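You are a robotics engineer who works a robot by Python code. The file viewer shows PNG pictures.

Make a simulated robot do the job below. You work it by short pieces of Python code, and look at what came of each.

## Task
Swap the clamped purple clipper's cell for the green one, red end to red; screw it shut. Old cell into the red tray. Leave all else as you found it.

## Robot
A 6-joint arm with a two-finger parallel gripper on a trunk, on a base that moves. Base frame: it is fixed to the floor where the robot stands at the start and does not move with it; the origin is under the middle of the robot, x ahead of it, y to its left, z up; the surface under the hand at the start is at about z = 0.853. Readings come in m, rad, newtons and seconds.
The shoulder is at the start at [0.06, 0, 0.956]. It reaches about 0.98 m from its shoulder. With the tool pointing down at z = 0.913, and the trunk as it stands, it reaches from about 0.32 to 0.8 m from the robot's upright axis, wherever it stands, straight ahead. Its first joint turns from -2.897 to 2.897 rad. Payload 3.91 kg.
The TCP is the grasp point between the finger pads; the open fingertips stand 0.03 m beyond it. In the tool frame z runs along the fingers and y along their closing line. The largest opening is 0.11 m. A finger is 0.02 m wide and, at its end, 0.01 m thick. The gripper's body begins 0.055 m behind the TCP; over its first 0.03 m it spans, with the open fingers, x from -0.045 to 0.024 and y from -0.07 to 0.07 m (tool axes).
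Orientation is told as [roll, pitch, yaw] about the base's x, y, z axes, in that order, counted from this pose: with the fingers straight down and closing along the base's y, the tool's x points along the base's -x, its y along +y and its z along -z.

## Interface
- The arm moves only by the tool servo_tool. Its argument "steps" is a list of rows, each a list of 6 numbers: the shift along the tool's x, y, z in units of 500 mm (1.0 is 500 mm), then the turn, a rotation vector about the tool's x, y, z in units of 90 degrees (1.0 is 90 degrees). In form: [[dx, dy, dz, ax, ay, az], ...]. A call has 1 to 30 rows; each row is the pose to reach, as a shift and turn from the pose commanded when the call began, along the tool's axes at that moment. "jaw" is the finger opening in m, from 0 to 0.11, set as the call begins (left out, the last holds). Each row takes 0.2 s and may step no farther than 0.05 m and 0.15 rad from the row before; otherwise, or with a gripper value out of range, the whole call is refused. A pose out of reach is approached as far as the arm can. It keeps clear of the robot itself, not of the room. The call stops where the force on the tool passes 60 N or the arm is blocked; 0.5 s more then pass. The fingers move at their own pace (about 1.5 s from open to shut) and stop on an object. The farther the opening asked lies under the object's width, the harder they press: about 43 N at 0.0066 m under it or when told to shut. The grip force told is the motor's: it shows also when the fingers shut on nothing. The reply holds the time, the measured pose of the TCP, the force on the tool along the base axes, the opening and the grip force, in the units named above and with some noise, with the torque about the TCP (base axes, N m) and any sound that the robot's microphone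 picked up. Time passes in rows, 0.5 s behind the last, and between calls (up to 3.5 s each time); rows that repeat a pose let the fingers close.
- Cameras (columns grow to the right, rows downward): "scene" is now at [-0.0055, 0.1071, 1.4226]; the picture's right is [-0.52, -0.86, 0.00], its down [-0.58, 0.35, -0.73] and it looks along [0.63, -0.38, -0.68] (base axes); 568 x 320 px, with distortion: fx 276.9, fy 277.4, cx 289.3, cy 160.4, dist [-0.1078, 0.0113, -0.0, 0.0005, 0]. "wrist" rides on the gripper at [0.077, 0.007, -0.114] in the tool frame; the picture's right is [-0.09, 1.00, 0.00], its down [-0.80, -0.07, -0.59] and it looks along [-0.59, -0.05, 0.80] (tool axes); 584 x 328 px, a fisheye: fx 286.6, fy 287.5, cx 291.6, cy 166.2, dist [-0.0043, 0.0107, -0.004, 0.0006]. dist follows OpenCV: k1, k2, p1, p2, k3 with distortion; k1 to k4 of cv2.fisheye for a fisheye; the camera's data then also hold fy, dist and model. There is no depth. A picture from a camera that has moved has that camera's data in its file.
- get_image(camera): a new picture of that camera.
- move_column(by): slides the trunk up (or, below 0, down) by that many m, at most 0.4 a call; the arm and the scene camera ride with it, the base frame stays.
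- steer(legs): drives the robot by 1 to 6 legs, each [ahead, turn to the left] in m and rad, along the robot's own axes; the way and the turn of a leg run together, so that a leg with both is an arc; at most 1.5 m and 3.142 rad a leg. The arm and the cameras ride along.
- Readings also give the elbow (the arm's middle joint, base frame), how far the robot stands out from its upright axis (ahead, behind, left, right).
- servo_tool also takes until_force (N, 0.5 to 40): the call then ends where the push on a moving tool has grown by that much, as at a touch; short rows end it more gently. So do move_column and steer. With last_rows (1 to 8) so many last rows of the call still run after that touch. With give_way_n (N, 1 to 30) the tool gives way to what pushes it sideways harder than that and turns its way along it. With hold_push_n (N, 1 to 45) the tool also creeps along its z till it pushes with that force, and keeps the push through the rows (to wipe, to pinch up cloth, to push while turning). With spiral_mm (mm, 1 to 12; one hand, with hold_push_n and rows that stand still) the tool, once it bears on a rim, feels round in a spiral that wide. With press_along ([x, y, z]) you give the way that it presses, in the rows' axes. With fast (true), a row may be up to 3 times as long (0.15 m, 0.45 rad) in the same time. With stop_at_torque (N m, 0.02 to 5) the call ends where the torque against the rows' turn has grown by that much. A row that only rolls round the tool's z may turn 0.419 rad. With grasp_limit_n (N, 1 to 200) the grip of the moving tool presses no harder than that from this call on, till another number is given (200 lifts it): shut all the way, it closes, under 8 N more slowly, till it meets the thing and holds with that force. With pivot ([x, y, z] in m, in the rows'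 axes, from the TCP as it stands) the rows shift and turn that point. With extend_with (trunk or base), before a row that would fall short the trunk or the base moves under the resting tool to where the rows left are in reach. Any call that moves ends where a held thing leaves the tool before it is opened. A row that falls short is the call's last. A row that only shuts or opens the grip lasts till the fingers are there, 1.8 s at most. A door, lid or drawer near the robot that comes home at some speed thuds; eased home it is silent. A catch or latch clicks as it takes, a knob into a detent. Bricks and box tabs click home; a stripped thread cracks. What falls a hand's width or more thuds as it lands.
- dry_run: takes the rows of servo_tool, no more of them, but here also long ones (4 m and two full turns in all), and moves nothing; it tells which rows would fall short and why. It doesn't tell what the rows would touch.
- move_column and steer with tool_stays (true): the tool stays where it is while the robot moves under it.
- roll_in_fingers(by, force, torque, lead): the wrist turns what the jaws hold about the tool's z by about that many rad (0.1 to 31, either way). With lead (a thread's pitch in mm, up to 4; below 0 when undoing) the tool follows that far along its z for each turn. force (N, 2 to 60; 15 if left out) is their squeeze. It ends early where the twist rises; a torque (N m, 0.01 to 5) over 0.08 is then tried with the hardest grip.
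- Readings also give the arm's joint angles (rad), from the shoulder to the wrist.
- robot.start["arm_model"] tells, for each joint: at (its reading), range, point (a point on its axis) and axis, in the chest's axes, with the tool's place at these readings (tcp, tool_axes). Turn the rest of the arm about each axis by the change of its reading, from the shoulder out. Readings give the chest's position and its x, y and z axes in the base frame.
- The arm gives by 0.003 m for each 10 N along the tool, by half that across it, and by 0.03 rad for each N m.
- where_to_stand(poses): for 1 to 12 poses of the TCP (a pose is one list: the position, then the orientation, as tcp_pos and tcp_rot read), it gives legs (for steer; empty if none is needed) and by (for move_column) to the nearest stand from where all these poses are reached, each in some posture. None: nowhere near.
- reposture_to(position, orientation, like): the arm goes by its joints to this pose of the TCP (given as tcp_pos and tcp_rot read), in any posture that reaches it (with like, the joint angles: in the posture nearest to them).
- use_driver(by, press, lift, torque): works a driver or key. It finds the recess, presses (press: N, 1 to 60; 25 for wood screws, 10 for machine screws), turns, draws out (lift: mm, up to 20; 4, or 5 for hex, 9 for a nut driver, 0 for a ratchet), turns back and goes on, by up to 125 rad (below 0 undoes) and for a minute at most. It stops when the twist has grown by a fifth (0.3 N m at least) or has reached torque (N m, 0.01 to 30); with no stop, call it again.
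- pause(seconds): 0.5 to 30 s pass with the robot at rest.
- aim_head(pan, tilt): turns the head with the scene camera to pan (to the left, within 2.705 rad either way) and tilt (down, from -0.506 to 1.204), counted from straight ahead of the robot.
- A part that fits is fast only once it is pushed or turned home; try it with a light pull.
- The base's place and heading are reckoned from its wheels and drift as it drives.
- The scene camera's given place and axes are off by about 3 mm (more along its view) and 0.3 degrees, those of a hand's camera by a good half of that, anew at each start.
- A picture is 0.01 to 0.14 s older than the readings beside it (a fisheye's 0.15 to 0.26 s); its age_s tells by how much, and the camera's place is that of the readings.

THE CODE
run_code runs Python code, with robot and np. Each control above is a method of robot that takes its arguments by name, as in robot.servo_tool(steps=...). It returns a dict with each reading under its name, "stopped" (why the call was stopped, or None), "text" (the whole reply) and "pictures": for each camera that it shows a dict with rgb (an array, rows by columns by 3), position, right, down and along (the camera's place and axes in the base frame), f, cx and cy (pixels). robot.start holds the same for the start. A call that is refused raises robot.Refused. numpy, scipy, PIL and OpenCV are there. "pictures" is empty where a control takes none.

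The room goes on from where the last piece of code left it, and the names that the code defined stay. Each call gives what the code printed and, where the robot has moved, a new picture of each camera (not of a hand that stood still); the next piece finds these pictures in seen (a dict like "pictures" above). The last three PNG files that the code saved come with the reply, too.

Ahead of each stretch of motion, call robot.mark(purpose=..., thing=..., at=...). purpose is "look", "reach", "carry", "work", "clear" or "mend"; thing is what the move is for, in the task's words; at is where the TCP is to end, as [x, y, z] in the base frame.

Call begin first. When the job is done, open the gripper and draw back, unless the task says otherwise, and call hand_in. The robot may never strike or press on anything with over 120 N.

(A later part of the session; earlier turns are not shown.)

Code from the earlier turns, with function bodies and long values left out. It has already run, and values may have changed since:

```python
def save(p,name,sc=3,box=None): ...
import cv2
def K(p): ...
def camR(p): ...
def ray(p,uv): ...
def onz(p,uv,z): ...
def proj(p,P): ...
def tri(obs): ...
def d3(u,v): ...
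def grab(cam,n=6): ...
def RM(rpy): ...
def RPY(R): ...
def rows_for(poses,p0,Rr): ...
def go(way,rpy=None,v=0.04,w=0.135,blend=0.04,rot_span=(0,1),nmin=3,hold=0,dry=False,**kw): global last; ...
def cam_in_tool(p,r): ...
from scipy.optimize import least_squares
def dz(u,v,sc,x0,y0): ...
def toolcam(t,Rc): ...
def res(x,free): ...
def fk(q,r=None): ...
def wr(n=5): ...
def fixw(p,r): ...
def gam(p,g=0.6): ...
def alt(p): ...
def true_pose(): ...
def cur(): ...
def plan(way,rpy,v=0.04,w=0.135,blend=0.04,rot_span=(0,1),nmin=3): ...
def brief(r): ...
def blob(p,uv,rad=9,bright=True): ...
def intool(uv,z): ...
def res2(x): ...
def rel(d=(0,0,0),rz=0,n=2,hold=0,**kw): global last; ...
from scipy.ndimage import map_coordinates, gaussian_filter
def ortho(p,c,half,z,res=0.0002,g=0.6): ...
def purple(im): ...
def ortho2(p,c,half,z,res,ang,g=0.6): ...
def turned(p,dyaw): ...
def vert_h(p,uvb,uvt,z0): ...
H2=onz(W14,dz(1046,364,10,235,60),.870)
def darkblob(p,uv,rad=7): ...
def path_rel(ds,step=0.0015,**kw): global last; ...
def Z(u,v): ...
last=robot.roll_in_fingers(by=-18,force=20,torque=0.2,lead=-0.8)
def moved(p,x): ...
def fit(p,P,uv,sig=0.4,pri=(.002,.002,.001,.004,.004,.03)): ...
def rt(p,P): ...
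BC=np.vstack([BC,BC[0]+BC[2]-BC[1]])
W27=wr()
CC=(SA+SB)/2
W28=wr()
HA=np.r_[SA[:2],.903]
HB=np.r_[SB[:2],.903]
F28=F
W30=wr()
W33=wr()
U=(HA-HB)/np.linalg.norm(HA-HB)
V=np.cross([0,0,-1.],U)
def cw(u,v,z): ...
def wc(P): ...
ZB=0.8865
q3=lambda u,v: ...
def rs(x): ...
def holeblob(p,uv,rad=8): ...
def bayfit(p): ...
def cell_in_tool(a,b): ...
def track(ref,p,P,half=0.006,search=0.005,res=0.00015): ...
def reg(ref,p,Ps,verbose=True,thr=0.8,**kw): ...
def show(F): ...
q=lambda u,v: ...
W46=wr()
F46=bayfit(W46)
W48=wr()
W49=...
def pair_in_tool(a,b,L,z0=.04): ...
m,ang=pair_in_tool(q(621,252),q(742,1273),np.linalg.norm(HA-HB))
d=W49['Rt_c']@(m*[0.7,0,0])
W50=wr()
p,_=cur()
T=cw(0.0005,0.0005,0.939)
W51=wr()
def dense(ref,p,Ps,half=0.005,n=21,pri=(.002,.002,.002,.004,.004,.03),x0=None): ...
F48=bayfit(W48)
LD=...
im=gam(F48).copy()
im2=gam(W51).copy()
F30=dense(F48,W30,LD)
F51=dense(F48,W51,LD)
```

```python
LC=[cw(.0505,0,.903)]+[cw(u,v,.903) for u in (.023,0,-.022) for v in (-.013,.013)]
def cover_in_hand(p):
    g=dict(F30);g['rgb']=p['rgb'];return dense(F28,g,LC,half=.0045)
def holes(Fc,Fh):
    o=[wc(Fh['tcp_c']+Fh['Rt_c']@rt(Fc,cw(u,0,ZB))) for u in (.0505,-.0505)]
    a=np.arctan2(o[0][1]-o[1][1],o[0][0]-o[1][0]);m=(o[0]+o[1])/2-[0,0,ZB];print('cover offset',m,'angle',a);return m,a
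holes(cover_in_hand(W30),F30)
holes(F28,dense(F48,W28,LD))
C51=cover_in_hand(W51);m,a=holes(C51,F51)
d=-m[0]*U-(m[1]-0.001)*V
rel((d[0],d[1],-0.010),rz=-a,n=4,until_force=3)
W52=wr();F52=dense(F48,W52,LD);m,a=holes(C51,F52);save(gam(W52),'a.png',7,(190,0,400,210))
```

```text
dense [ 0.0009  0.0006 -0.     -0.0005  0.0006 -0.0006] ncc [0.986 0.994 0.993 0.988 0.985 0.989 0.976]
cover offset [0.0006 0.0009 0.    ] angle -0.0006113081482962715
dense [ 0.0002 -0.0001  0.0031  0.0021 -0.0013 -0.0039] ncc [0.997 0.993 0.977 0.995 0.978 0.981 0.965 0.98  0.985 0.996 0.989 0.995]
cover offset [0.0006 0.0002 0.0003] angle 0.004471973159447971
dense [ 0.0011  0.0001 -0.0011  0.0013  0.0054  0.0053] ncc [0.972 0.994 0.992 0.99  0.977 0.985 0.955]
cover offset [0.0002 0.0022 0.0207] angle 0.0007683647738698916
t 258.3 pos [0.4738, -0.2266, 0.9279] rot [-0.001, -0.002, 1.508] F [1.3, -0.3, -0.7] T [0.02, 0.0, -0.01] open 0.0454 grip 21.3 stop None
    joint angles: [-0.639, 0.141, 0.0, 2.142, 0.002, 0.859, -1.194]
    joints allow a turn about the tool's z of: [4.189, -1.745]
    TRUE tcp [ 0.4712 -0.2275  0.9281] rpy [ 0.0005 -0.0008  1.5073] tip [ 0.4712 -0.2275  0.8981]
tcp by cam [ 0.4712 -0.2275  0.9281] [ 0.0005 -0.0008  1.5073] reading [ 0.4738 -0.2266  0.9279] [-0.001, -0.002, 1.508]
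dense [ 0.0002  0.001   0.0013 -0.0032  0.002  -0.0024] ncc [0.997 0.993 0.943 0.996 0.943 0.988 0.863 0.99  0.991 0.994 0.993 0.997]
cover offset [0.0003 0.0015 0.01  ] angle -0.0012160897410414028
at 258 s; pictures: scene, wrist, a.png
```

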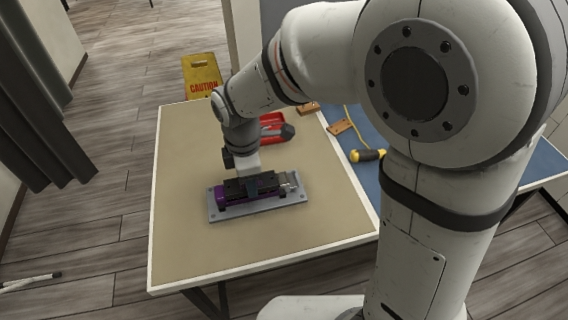

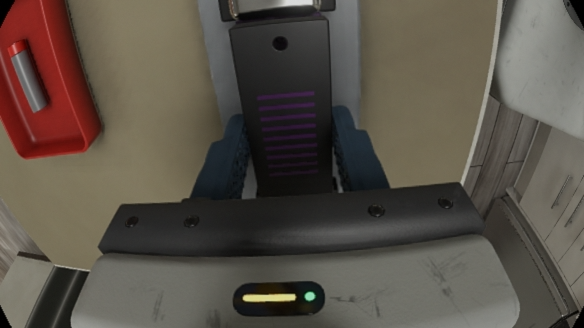

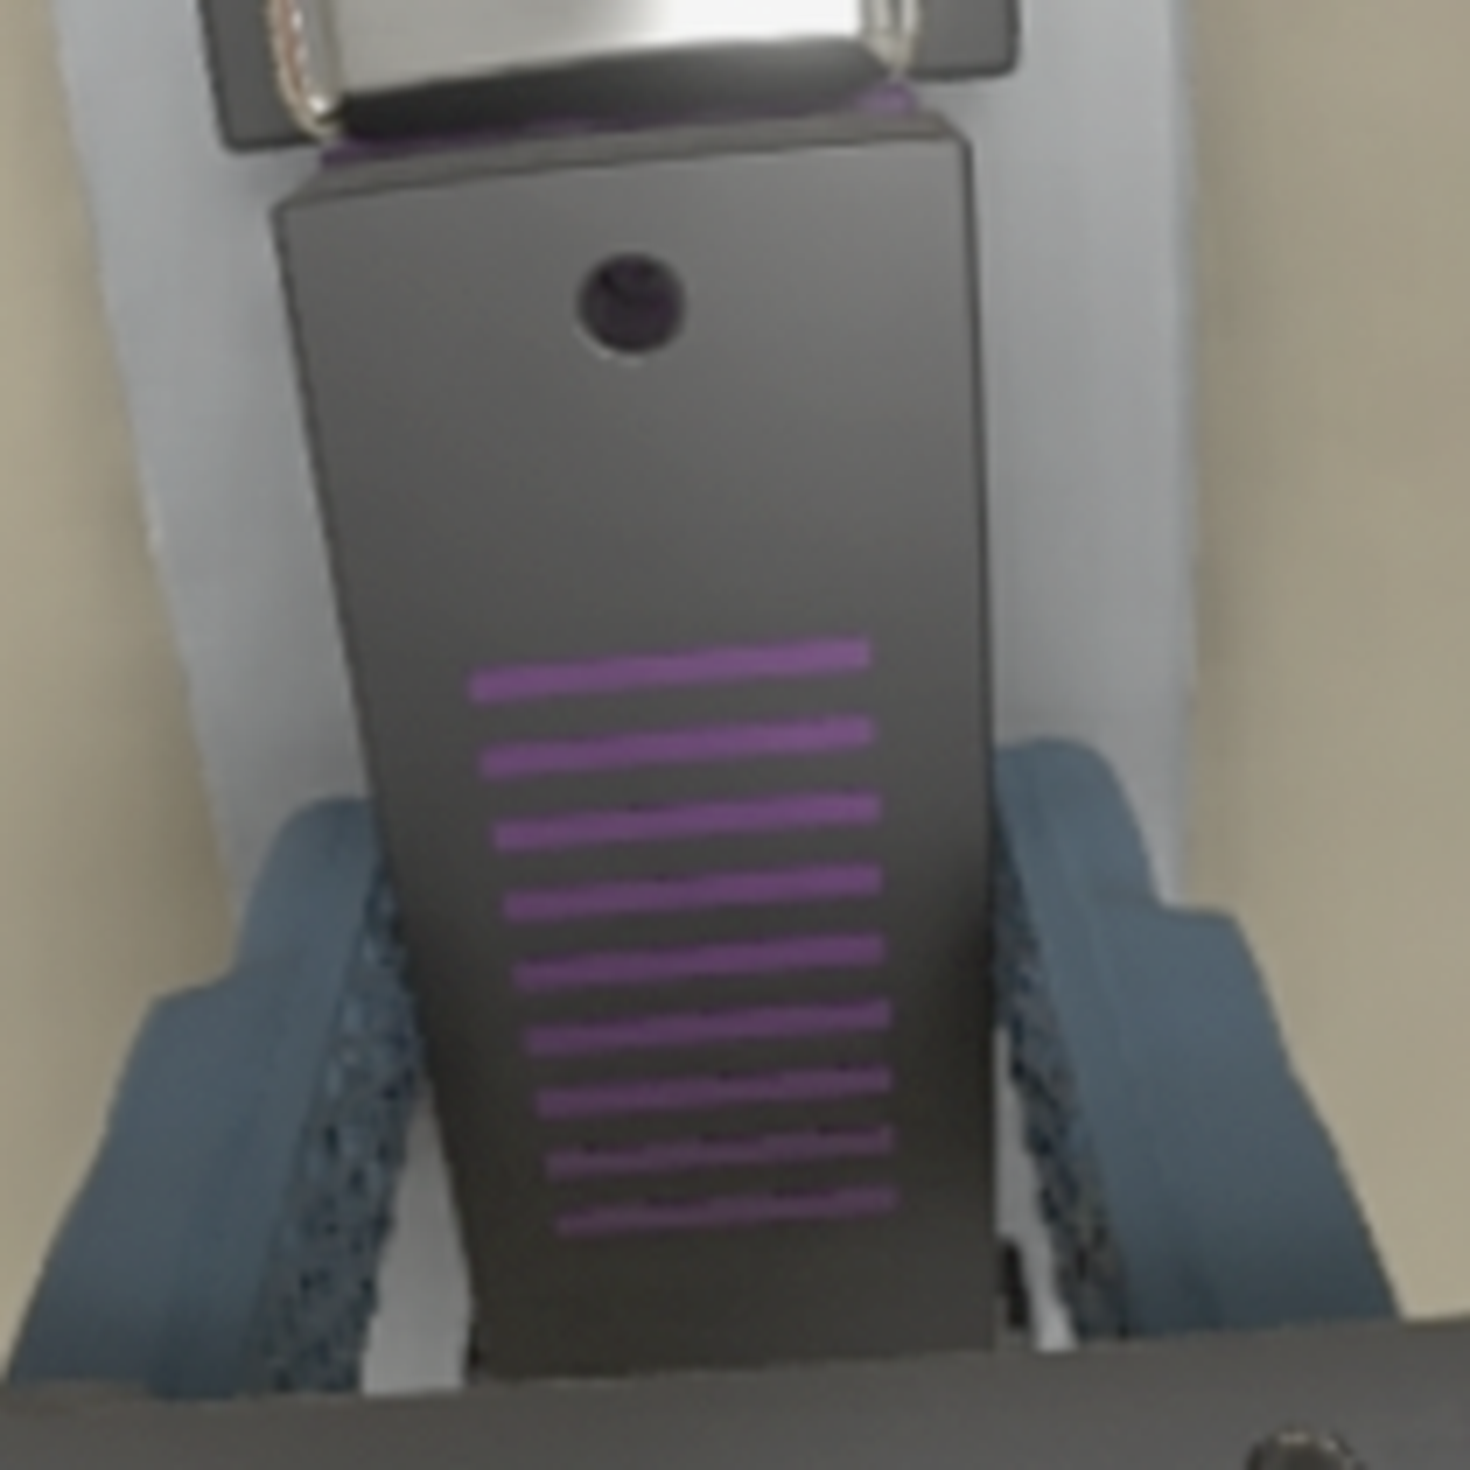

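```python
d=-0.001*V
path_rel([(d[0],d[1],-.0012),(d[0],d[1],-.014)],step=.0015,until_force=3)
W53=wr();F53=dense(F48,W53,LD);C53=cover_in_hand(W53);m,a=holes(C53,F53);save(gam(W53),'a.png',7,(190,0,400,210))
```

```text
t 260.7 pos [0.4754, -0.2256, 0.9186] rot [0.001, 0.001, 1.508] F [0.2, 0.4, 0.5] T [-0.04, 0.04, 0.03] open 0.0454 grip 21.4 stop stopped in row 10: the force on the tool changed by as much as was asked; the commanded pose now lies on the row's line, as far along as the tool got
    joint angles: [-0.637, 0.159, 0.0, 2.149, 0.0, 0.834, -1.194]
    joints allow a turn about the tool's z of: [4.189, -1.745]
    stopped in row 10: the force on the tool changed by as much as was asked; the commanded pose now lies on the row's line, as far along as the tool got
    TRUE tcp [ 0.4733 -0.2269  0.9193] rpy [0.0002 0.0002 1.5069] tip [ 0.4733 -0.2269  0.8893]
tcp by cam [ 0.4733 -0.2269  0.9193] [0.0002 0.0002 1.5069] reading [ 0.4754 -0.2256  0.9186] [0.001, 0.001, 1.508]
dense [-0.0003 -0.0001  0.0004 -0.0001  0.0037 -0.0045] ncc [0.995 0.996 0.968 0.994 0.914 0.989 0.894 0.979 0.988 0.993 0.992 0.995]
dense [ 0.001   0.0001 -0.001   0.0002  0.005   0.0051] ncc [0.995 0.994 0.992 0.992 0.98  0.984 0.946]
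cover offset [0.0005 0.     0.0002] angle 0.0011399351060798451
at 261 s; pictures: scene, wrist, a.png
```

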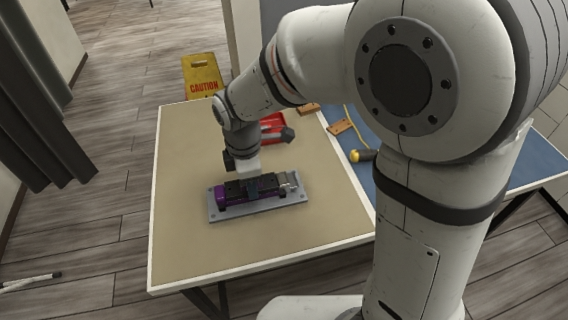

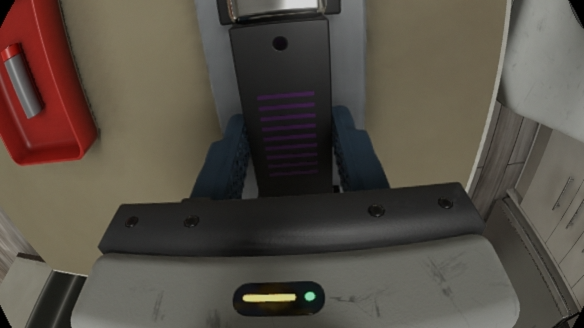

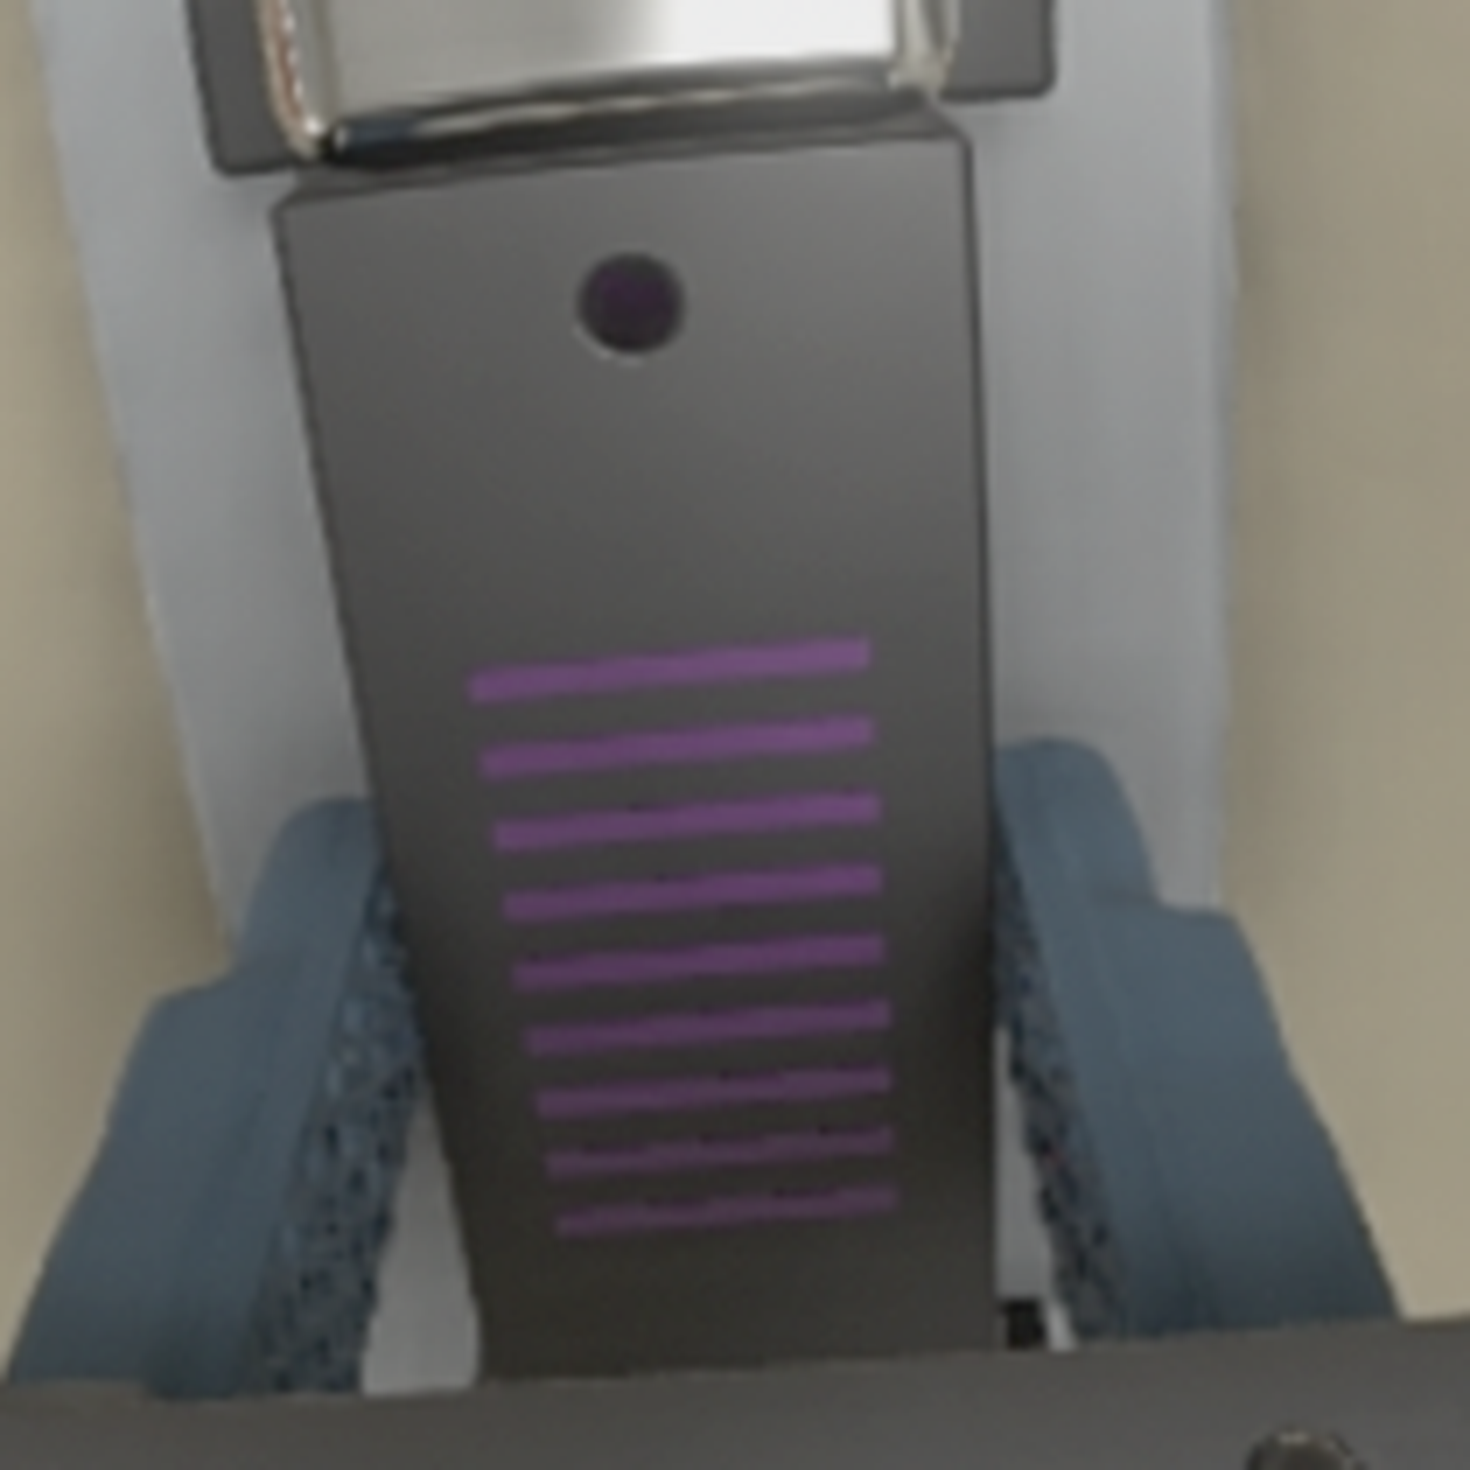

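```python
robot.mark(purpose="clear",thing="the cover on the clipper",at=[CC[0],CC[1],0.945])
rel(n=1,jaw=0.056,grasp_limit_n=200)
rel((0,0,0.024),n=2)
W54=wr();F54=dense(F48,W54,LD);holes(dense(F28,W54,LC),F54)
robot.mark(purpose="reach",thing="second screw in the block",at=[H2[0],H2[1],0.907])
p,_=cur()
go([[p[0],p[1],0.975],[H2[0]-.01,H2[1]+.01,0.965],[H2[0]-.001,H2[1],0.919]],[0,0,1.46],blend=0.04,jaw=0.018)
W55=wr();save(gam(W55,.7),'a.png',10,(225,20,335,150))
```

```text
t 261.5 pos [0.4754, -0.2256, 0.9183] rot [0.001, 0.001, 1.508] F [-0.2, 0.8, 0.7] T [-0.01, 0.02, 0.0] open 0.0562 grip 0.1 stop None
    mean force: [0.26, -0.01, 0.33]
    joint angles: [-0.637, 0.161, 0.0, 2.149, 0.0, 0.834, -1.194]
    joints allow a turn about the tool's z of: [4.189, -1.745]
    TRUE tcp [ 0.4733 -0.2269  0.919 ] rpy [0.0006 0.0002 1.507 ] tip [ 0.4733 -0.2269  0.889 ]
t 262.3 pos [0.4735, -0.226, 0.9452] rot [-0.001, 0.0, 1.508] F [-0.3, -0.6, -0.2] T [0.02, -0.01, 0.02] open 0.0562 grip 0.0 stop None
    joint angles: [-0.637, 0.119, 0.0, 2.117, 0.0, 0.908, -1.194]
    joints allow a turn about the tool's z of: [4.189, -1.745]
    TRUE tcp [ 0.4725 -0.2267  0.9449] rpy [ 0.001  -0.0002  1.5067] tip [ 0.4725 -0.2267  0.9149]
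tcp by cam [ 0.4725 -0.2267  0.9449] [ 0.001  -0.0002  1.5067] reading [ 0.4735 -0.226   0.9452] [-0.001, 0.0, 1.508]
dense [ 0.0003 -0.0012 -0.0024  0.0002  0.0004 -0.0041] ncc [0.997 0.997 0.946 0.993 0.965 0.989 0.971 0.975 0.993 0.993 0.992 0.997]
dense [ 0.0004 -0.0003 -0.0025 -0.0033  0.0005 -0.003 ] ncc [0.994 0.997 0.997 0.992 0.99  0.992 0.984]
cover offset [0.0007 0.0001 0.0001] angle 0.0010979275734533537
t 265.3 pos [0.7393, -0.456, 0.9179] rot [-0.002, 0.003, 1.46] F [1.1, -0.1, 0.0] T [0.0, 0.02, -0.01] open 0.0183 grip 0.0 stop None
    joint angles: [-0.164, 0.735, 0.0, 1.216, -0.002, 1.187, -1.621]
    joints allow a turn about the tool's z of: [4.538, -1.396]
    TRUE tcp [ 0.7392 -0.4548  0.9183] rpy [-0.0014  0.002   1.4608] tip [ 0.7393 -0.4548  0.8883]
tcp by cam [ 0.7392 -0.4548  0.9183] [-0.0014  0.002   1.4608] reading [ 0.7393 -0.456   0.9179] [-0.002, 0.003, 1.46]
at 265 s; pictures: scene, wrist, a.png
```

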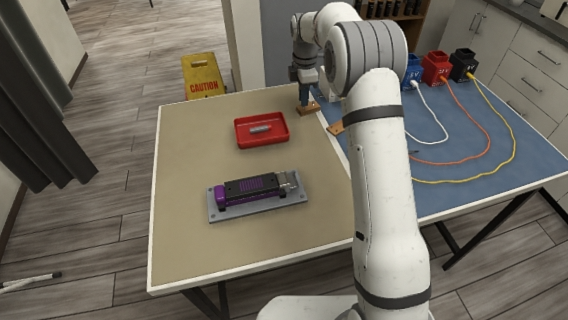

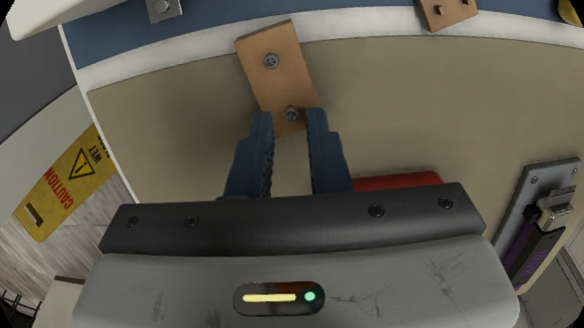

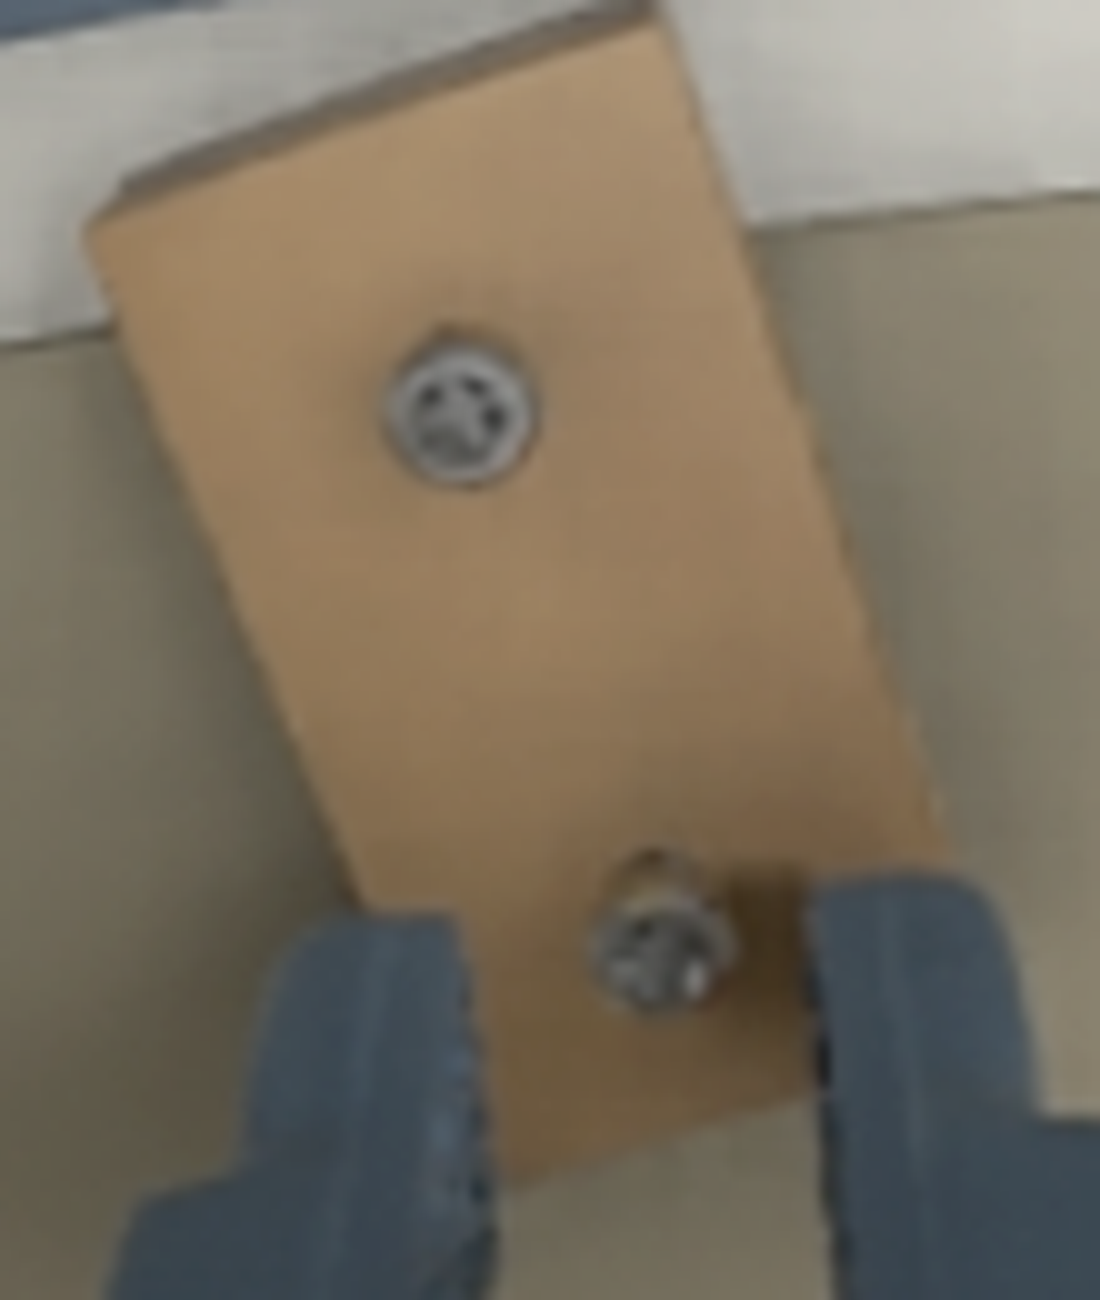

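```python
q=lambda u,v:dz(u,v,10,225,20)
F27=fit(W27,BC[[0,3,2]],[q(645,50),q(10,290),q(505,1293)])
LB=[BC[0],BC[3],onz(F27,q(418,497),.8795),onz(F27,(152,8),.857),onz(F27,(440,35),.857),onz(F27,(543,187),.865),onz(F27,(78,98),.853),onz(F27,(110,160),.853),onz(F27,(380,38),.853),onz(F27,(520,45),.853)]
F55=dense(F27,W55,LB)
hd=onz(F27,q(638,1075),F27['tcp_c'][2]-.0268);print(hd,rt(F55,hd),F27['tcp_c'],F55['tcp_c'])
t=rt(F55,hd);d=F55['Rt_c']@np.array([t[0],t[1],0])
rel((d[0]-.0003,d[1],-(t[2]-.0270)),n=3)
W56=wr();F56=dense(F27,W56,LB);print(rt(F56,hd));save(gam(W56,.7),'a.png',10,(225,20,335,150))
```

```text
fit [ 0.0022 -0.0007  0.0001  0.0017 -0.     -0.0186] res px [-0.65 -0.06  1.76 -0.2  -0.08  0.39]
dense [ 0.0001 -0.0025  0.0044  0.0147 -0.0134 -0.0189] ncc [0.993 0.983 0.73  0.819 0.988 0.969 0.971 0.791 0.993 0.998]
[ 0.7396 -0.456   0.8793] [-0.0006  0.0004  0.0434] [ 0.739  -0.4562  0.9061] [ 0.7393 -0.4573  0.9227]
t 266.3 pos [0.738, -0.454, 0.9003] rot [-0.002, 0.003, 1.46] F [-0.5, -0.3, -0.3] T [-0.02, -0.02, -0.02] open 0.0183 grip 0.0 stop None
    joint angles: [-0.164, 0.745, 0.0, 1.25, -0.002, 1.145, -1.621]
    joints allow a turn about the tool's z of: [4.538, -1.396]
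    TRUE tcp [ 0.7364 -0.4552  0.9006] rpy [-0.0016  0.0007  1.4607] tip [ 0.7364 -0.4553  0.8706]
tcp by cam [ 0.7364 -0.4552  0.9006] [-0.0016  0.0007  1.4607] reading [ 0.738  -0.454   0.9003] [-0.002, 0.003, 1.46]
dense [ 0.0018 -0.0014  0.0023  0.0068 -0.0077 -0.0202] ncc [0.99  0.996 0.822 0.92  0.969 0.962 0.995 0.702 0.998 0.998]
[-0.0007 -0.0012  0.0235]
at 266 s; pictures: scene, wrist, a.png
```

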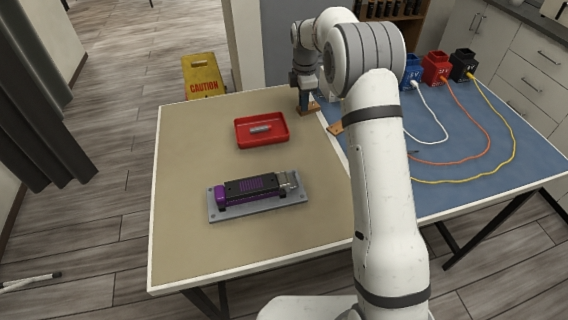

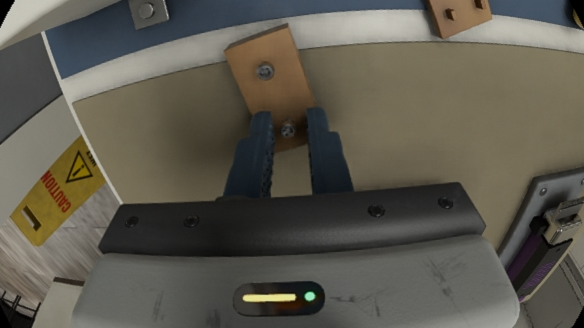

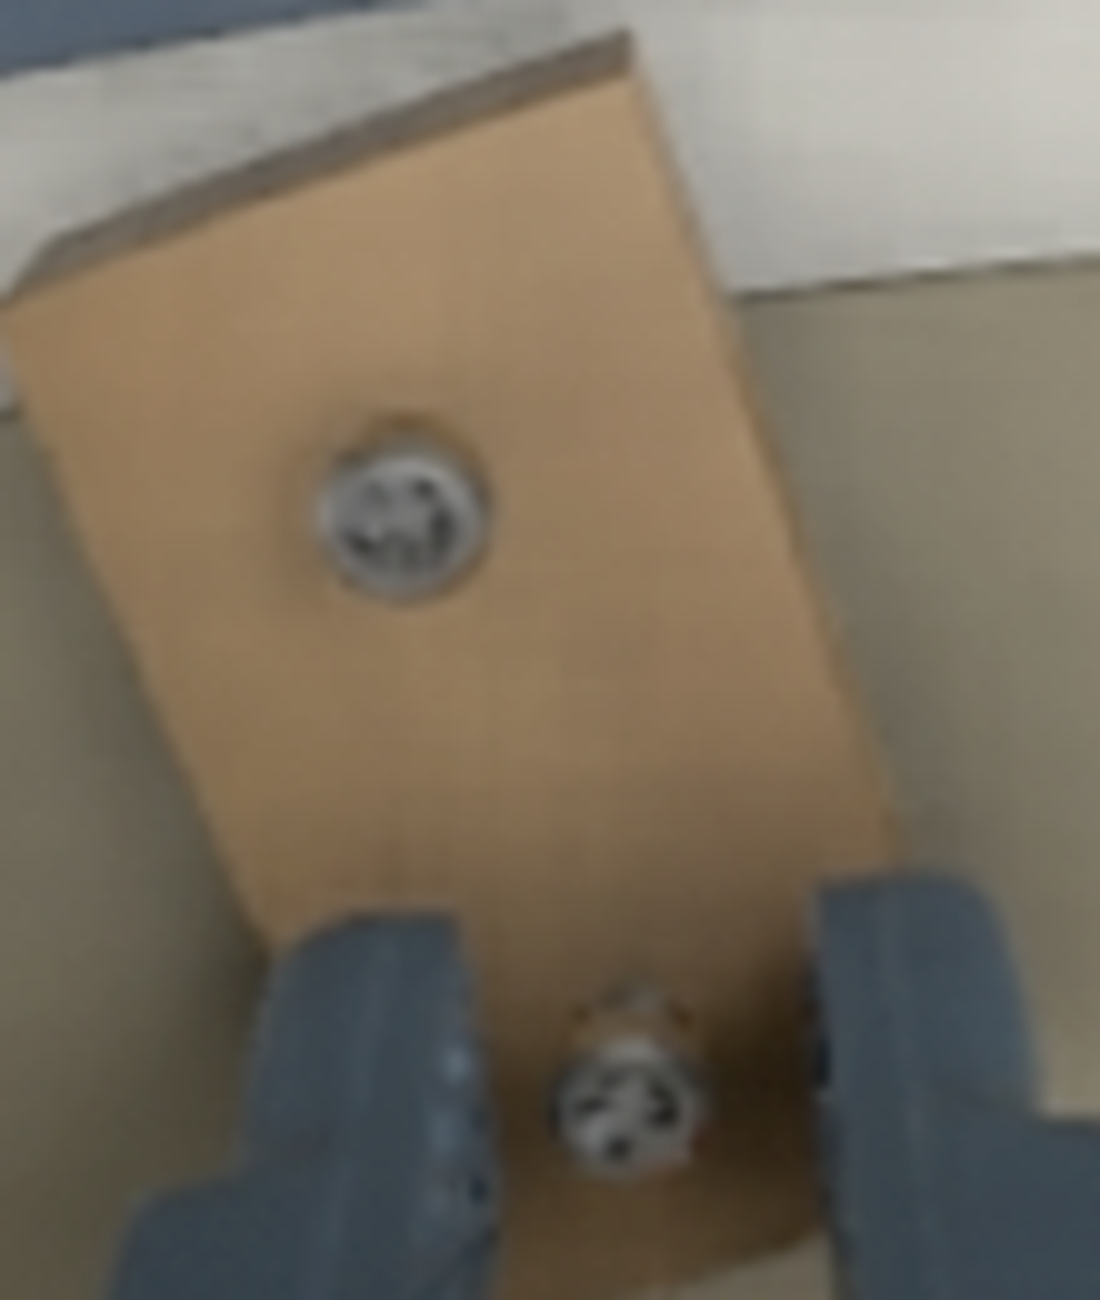

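```python
Lh=np.linalg.norm(intool(q(418,497),.0268)-intool(q(638,1075),.0268));print(Lh)
m,_=pair_in_tool(q(403,527),q(625,1115),Lh);t=intool(q(625,1115),m[2]);print(t)
m5,_=pair_in_tool(q(461,415),q(660,955),Lh);print(intool(q(660,955),m5[2]))
zt=(m[2]+0.0268-0.0054)/2;t=intool(q(625,1115),zt);d=W56['Rt_c']@np.array([t[0],t[1],0]);print(t,d)
rel((d[0]*.8,d[1]*.8,0.0268-zt),n=2)
W57=wr();save(gam(W57,.7),'a.png',10,(225,20,335,150))
```

```text
0.035987178546748655
[-0.0006 -0.0013  0.0231]
[0.0001 0.0007 0.0416]
[-0.0001 -0.0012  0.0223] [ 0.0012 -0.      0.    ]
t 267.1 pos [0.7387, -0.4547, 0.9057] rot [-0.004, 0.003, 1.46] F [0.0, 0.9, 0.3] T [-0.01, 0.0, 0.05] open 0.0183 grip 0.0 stop None
    joint angles: [-0.162, 0.745, 0.0, 1.237, -0.002, 1.157, -1.623]
    joints allow a turn about the tool's z of: [4.538, -1.396]
    TRUE tcp [ 0.738  -0.4558  0.9056] rpy [-0.0014  0.0016  1.4613] tip [ 0.738  -0.4559  0.8756]
tcp by cam [ 0.738  -0.4558  0.9056] [-0.0014  0.0016  1.4613] reading [ 0.7387 -0.4547  0.9057] [-0.004, 0.003, 1.46]
at 267 s; pictures: scene, wrist, a.png
```

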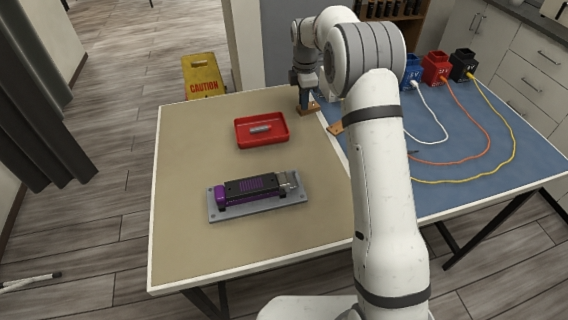

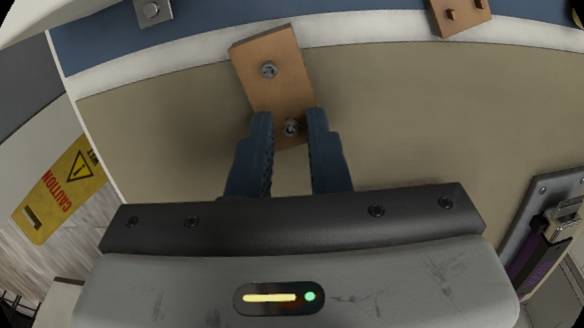

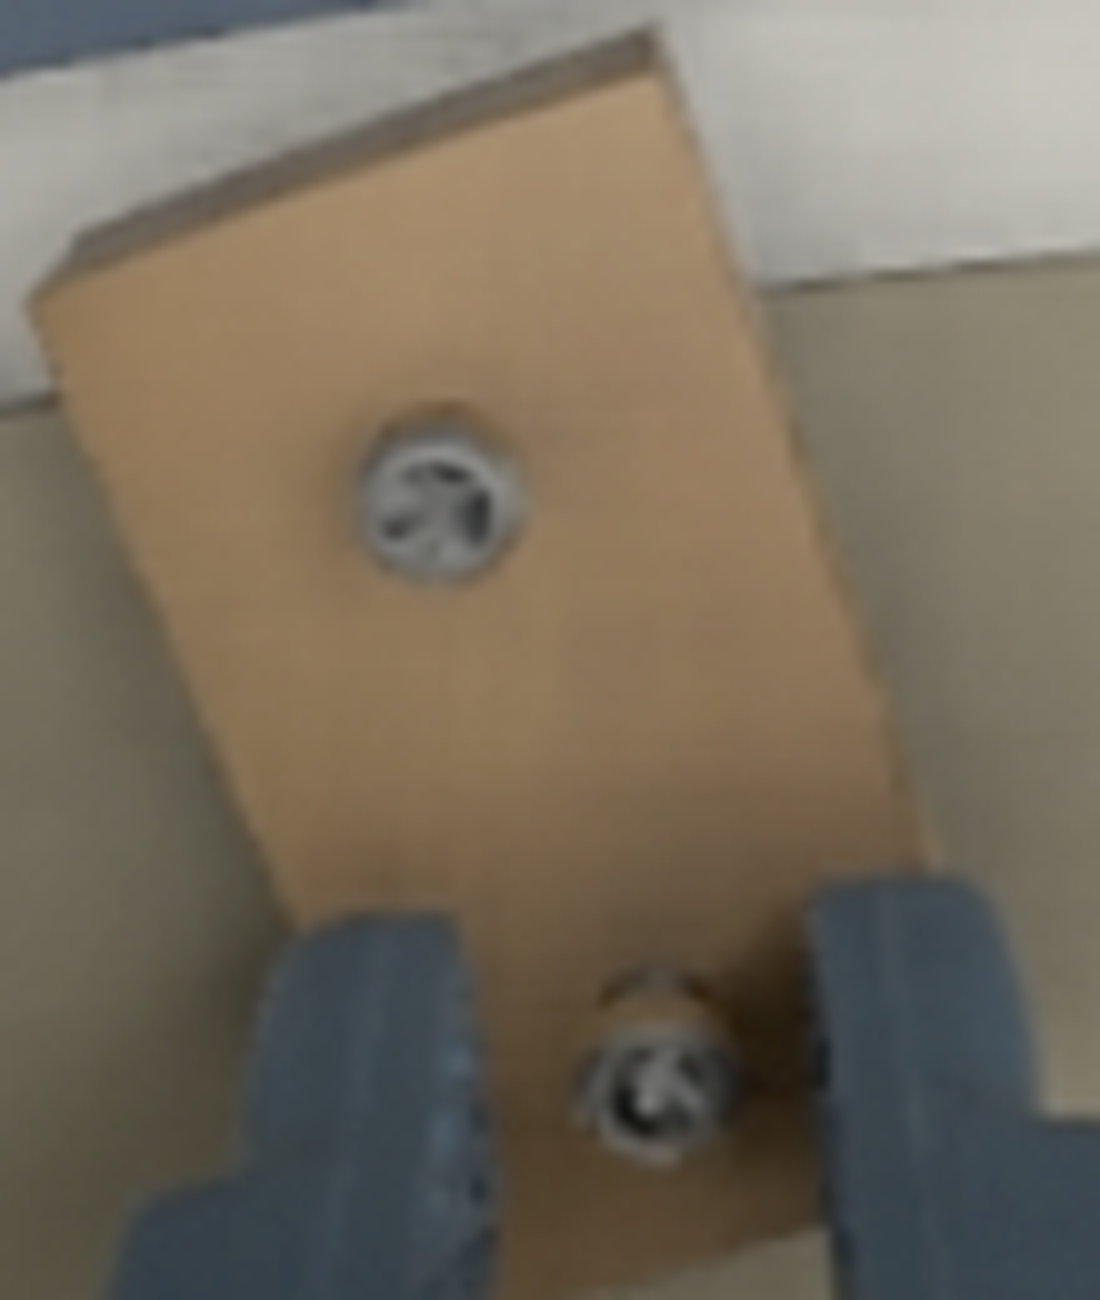

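```python
rel((-0.0002,0.0008,0.0006),n=1,hold=2,jaw=0.0,grasp_limit_n=25)
W58=wr();save(gam(W58,.7),'a.png',10,(225,20,335,150))
if 0.007<last['opening']<0.009:
    robot.mark(purpose="carry",thing="second screw back into the cover",at=[HB[0],HB[1],0.938])
    rel((0,0,0.018),n=3,until_force=6)
    W59=wr();save(gam(W59,.7),'b.png',28,(272,88,308,136))
```

```text
t 267.9 pos [0.7407, -0.4541, 0.9053] rot [-0.002, 0.003, 1.46] F [0.0, 0.4, 0.5] T [0.03, 0.04, 0.03] open 0.0078 grip 29.2 stop None
    mean force: [-0.06, -0.23, -0.06]
    joint angles: [-0.164, 0.744, 0.0, 1.239, -0.002, 1.155, -1.621]
    joints allow a turn about the tool's z of: [4.538, -1.396]
    TRUE tcp [ 0.7394 -0.4542  0.9053] rpy [-0.0023  0.0024  1.4595] tip [ 0.7395 -0.4542  0.8753]
tcp by cam [ 0.7394 -0.4542  0.9053] [-0.0023  0.0024  1.4595] reading [ 0.7407 -0.4541  0.9053] [-0.002, 0.003, 1.46]
t 269.1 pos [0.7378, -0.4561, 0.9234] rot [-0.002, 0.003, 1.46] F [-0.5, 0.0, -0.3] T [0.0, 0.0, -0.01] open 0.0078 grip 29.9 stop None
    joint angles: [-0.162, 0.724, 0.0, 1.22, -0.002, 1.194, -1.623]
    joints allow a turn about the tool's z of: [4.538, -1.396]
    TRUE tcp [ 0.7359 -0.4542  0.9238] rpy [-0.0035  0.0022  1.4613] tip [ 0.736  -0.4543  0.8938]
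tcp by cam [ 0.7359 -0.4542  0.9238] [-0.0035  0.0022  1.4613] reading [ 0.7378 -0.4561  0.9234] [-0.002, 0.003, 1.46]
at 269 s; pictures: scene, wrist, a.png, b.png
```

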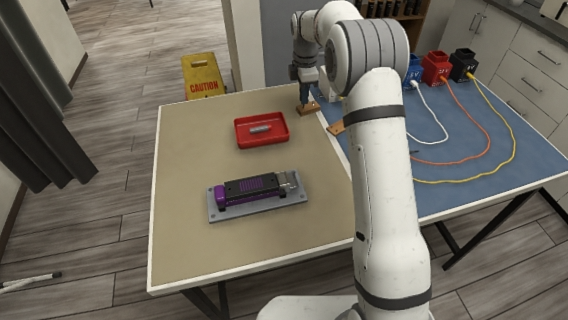

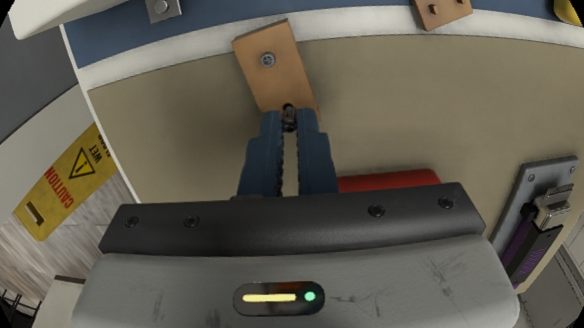

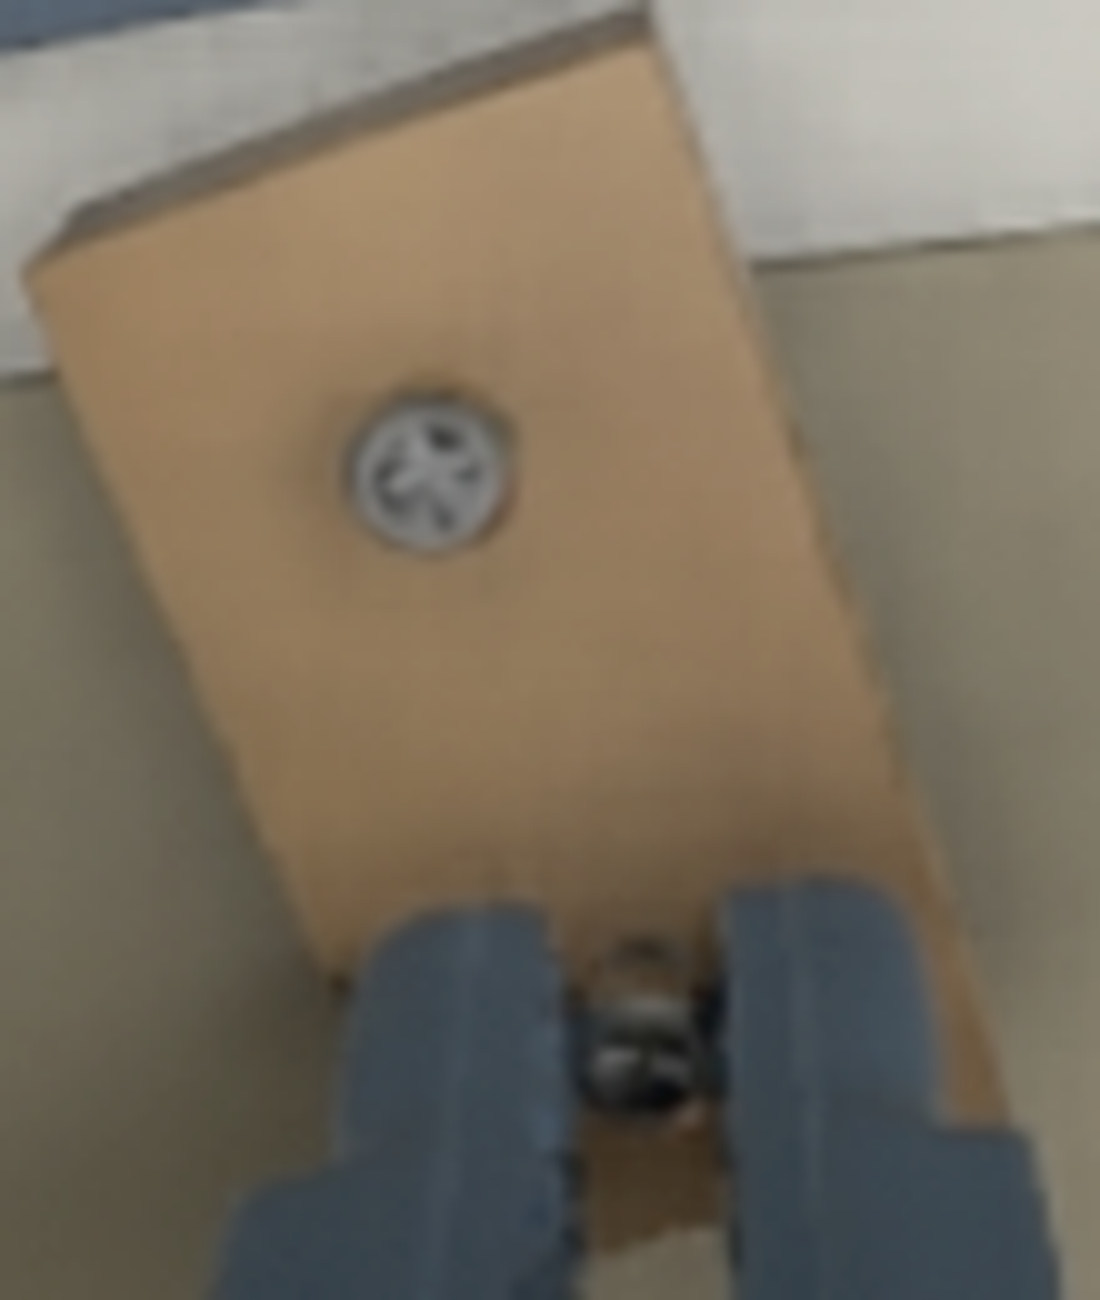

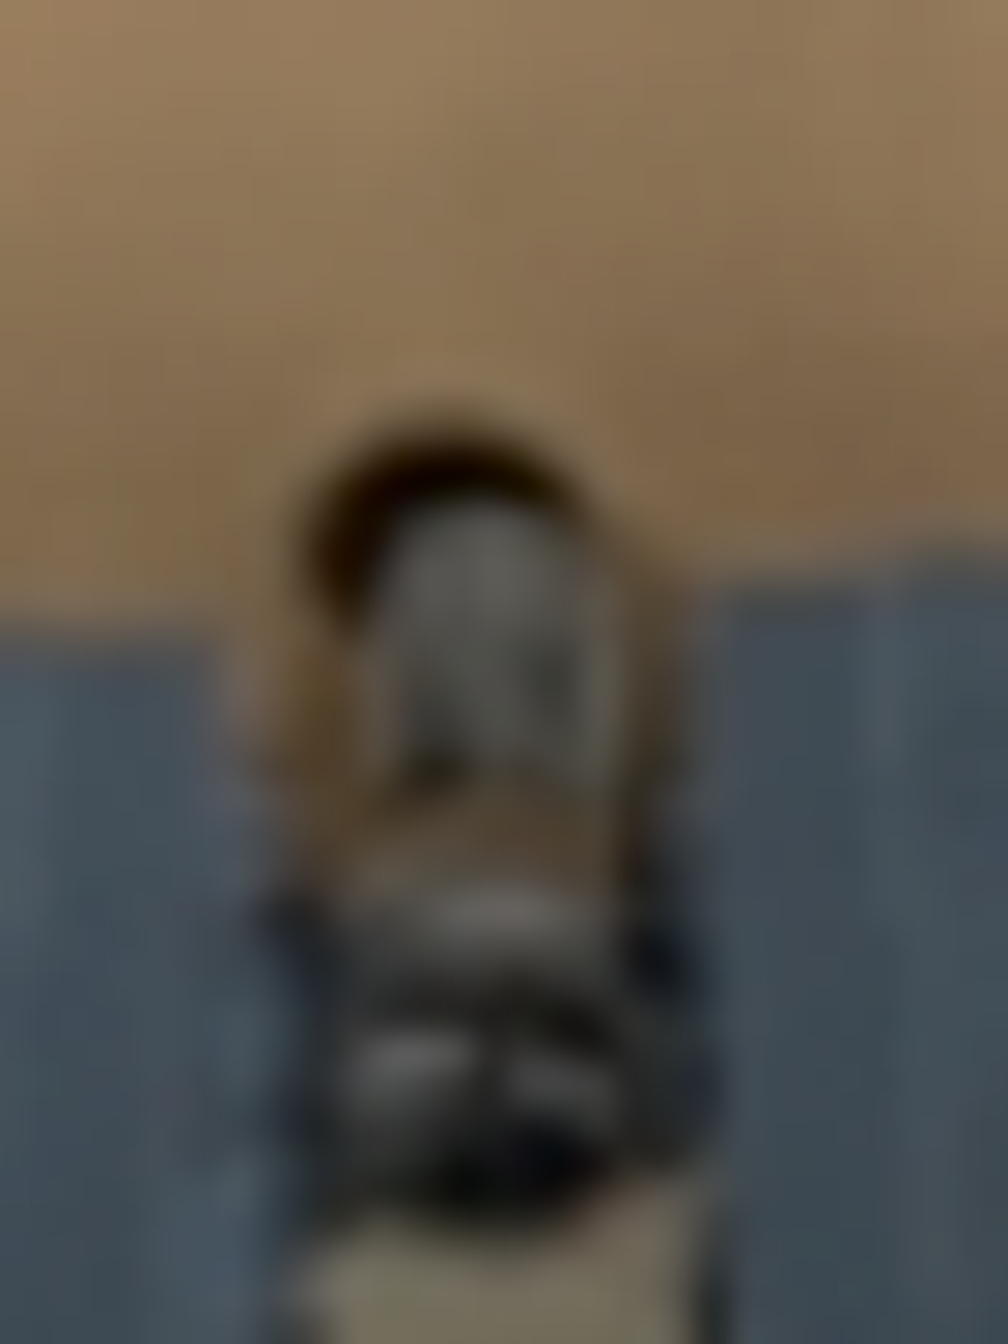

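```python
p,_=cur();T=cw(-0.0505,0,0.962)
go([[p[0],p[1],0.98],[T[0]+.01,T[1]-.01,0.995],T],[0,0,1.503],blend=0.035)
W60=wr();save(gam(W60,.6),'a.png',10,(230,0,350,150))
```

```text
t 272.4 pos [0.4805, -0.1753, 0.9645] rot [0.005, -0.001, 1.5] F [0.8, -0.4, 0.5] T [-0.01, 0.0, -0.02] open 0.0078 grip 29.5 stop None
    joint angles: [-0.747, 0.15, 0.0, 2.018, 0.003, 0.977, -1.082]
    joints allow a turn about the tool's z of: [4.014, -1.92]
    TRUE tcp [ 0.4791 -0.1756  0.9641] rpy [ 0.0044 -0.0006  1.5002] tip [ 0.479  -0.1756  0.9341]
tcp by cam [ 0.4791 -0.1756  0.9641] [ 0.0044 -0.0006  1.5002] reading [ 0.4805 -0.1753  0.9645] [0.005, -0.001, 1.5]
at 272 s; pictures: scene, wrist, a.png
```

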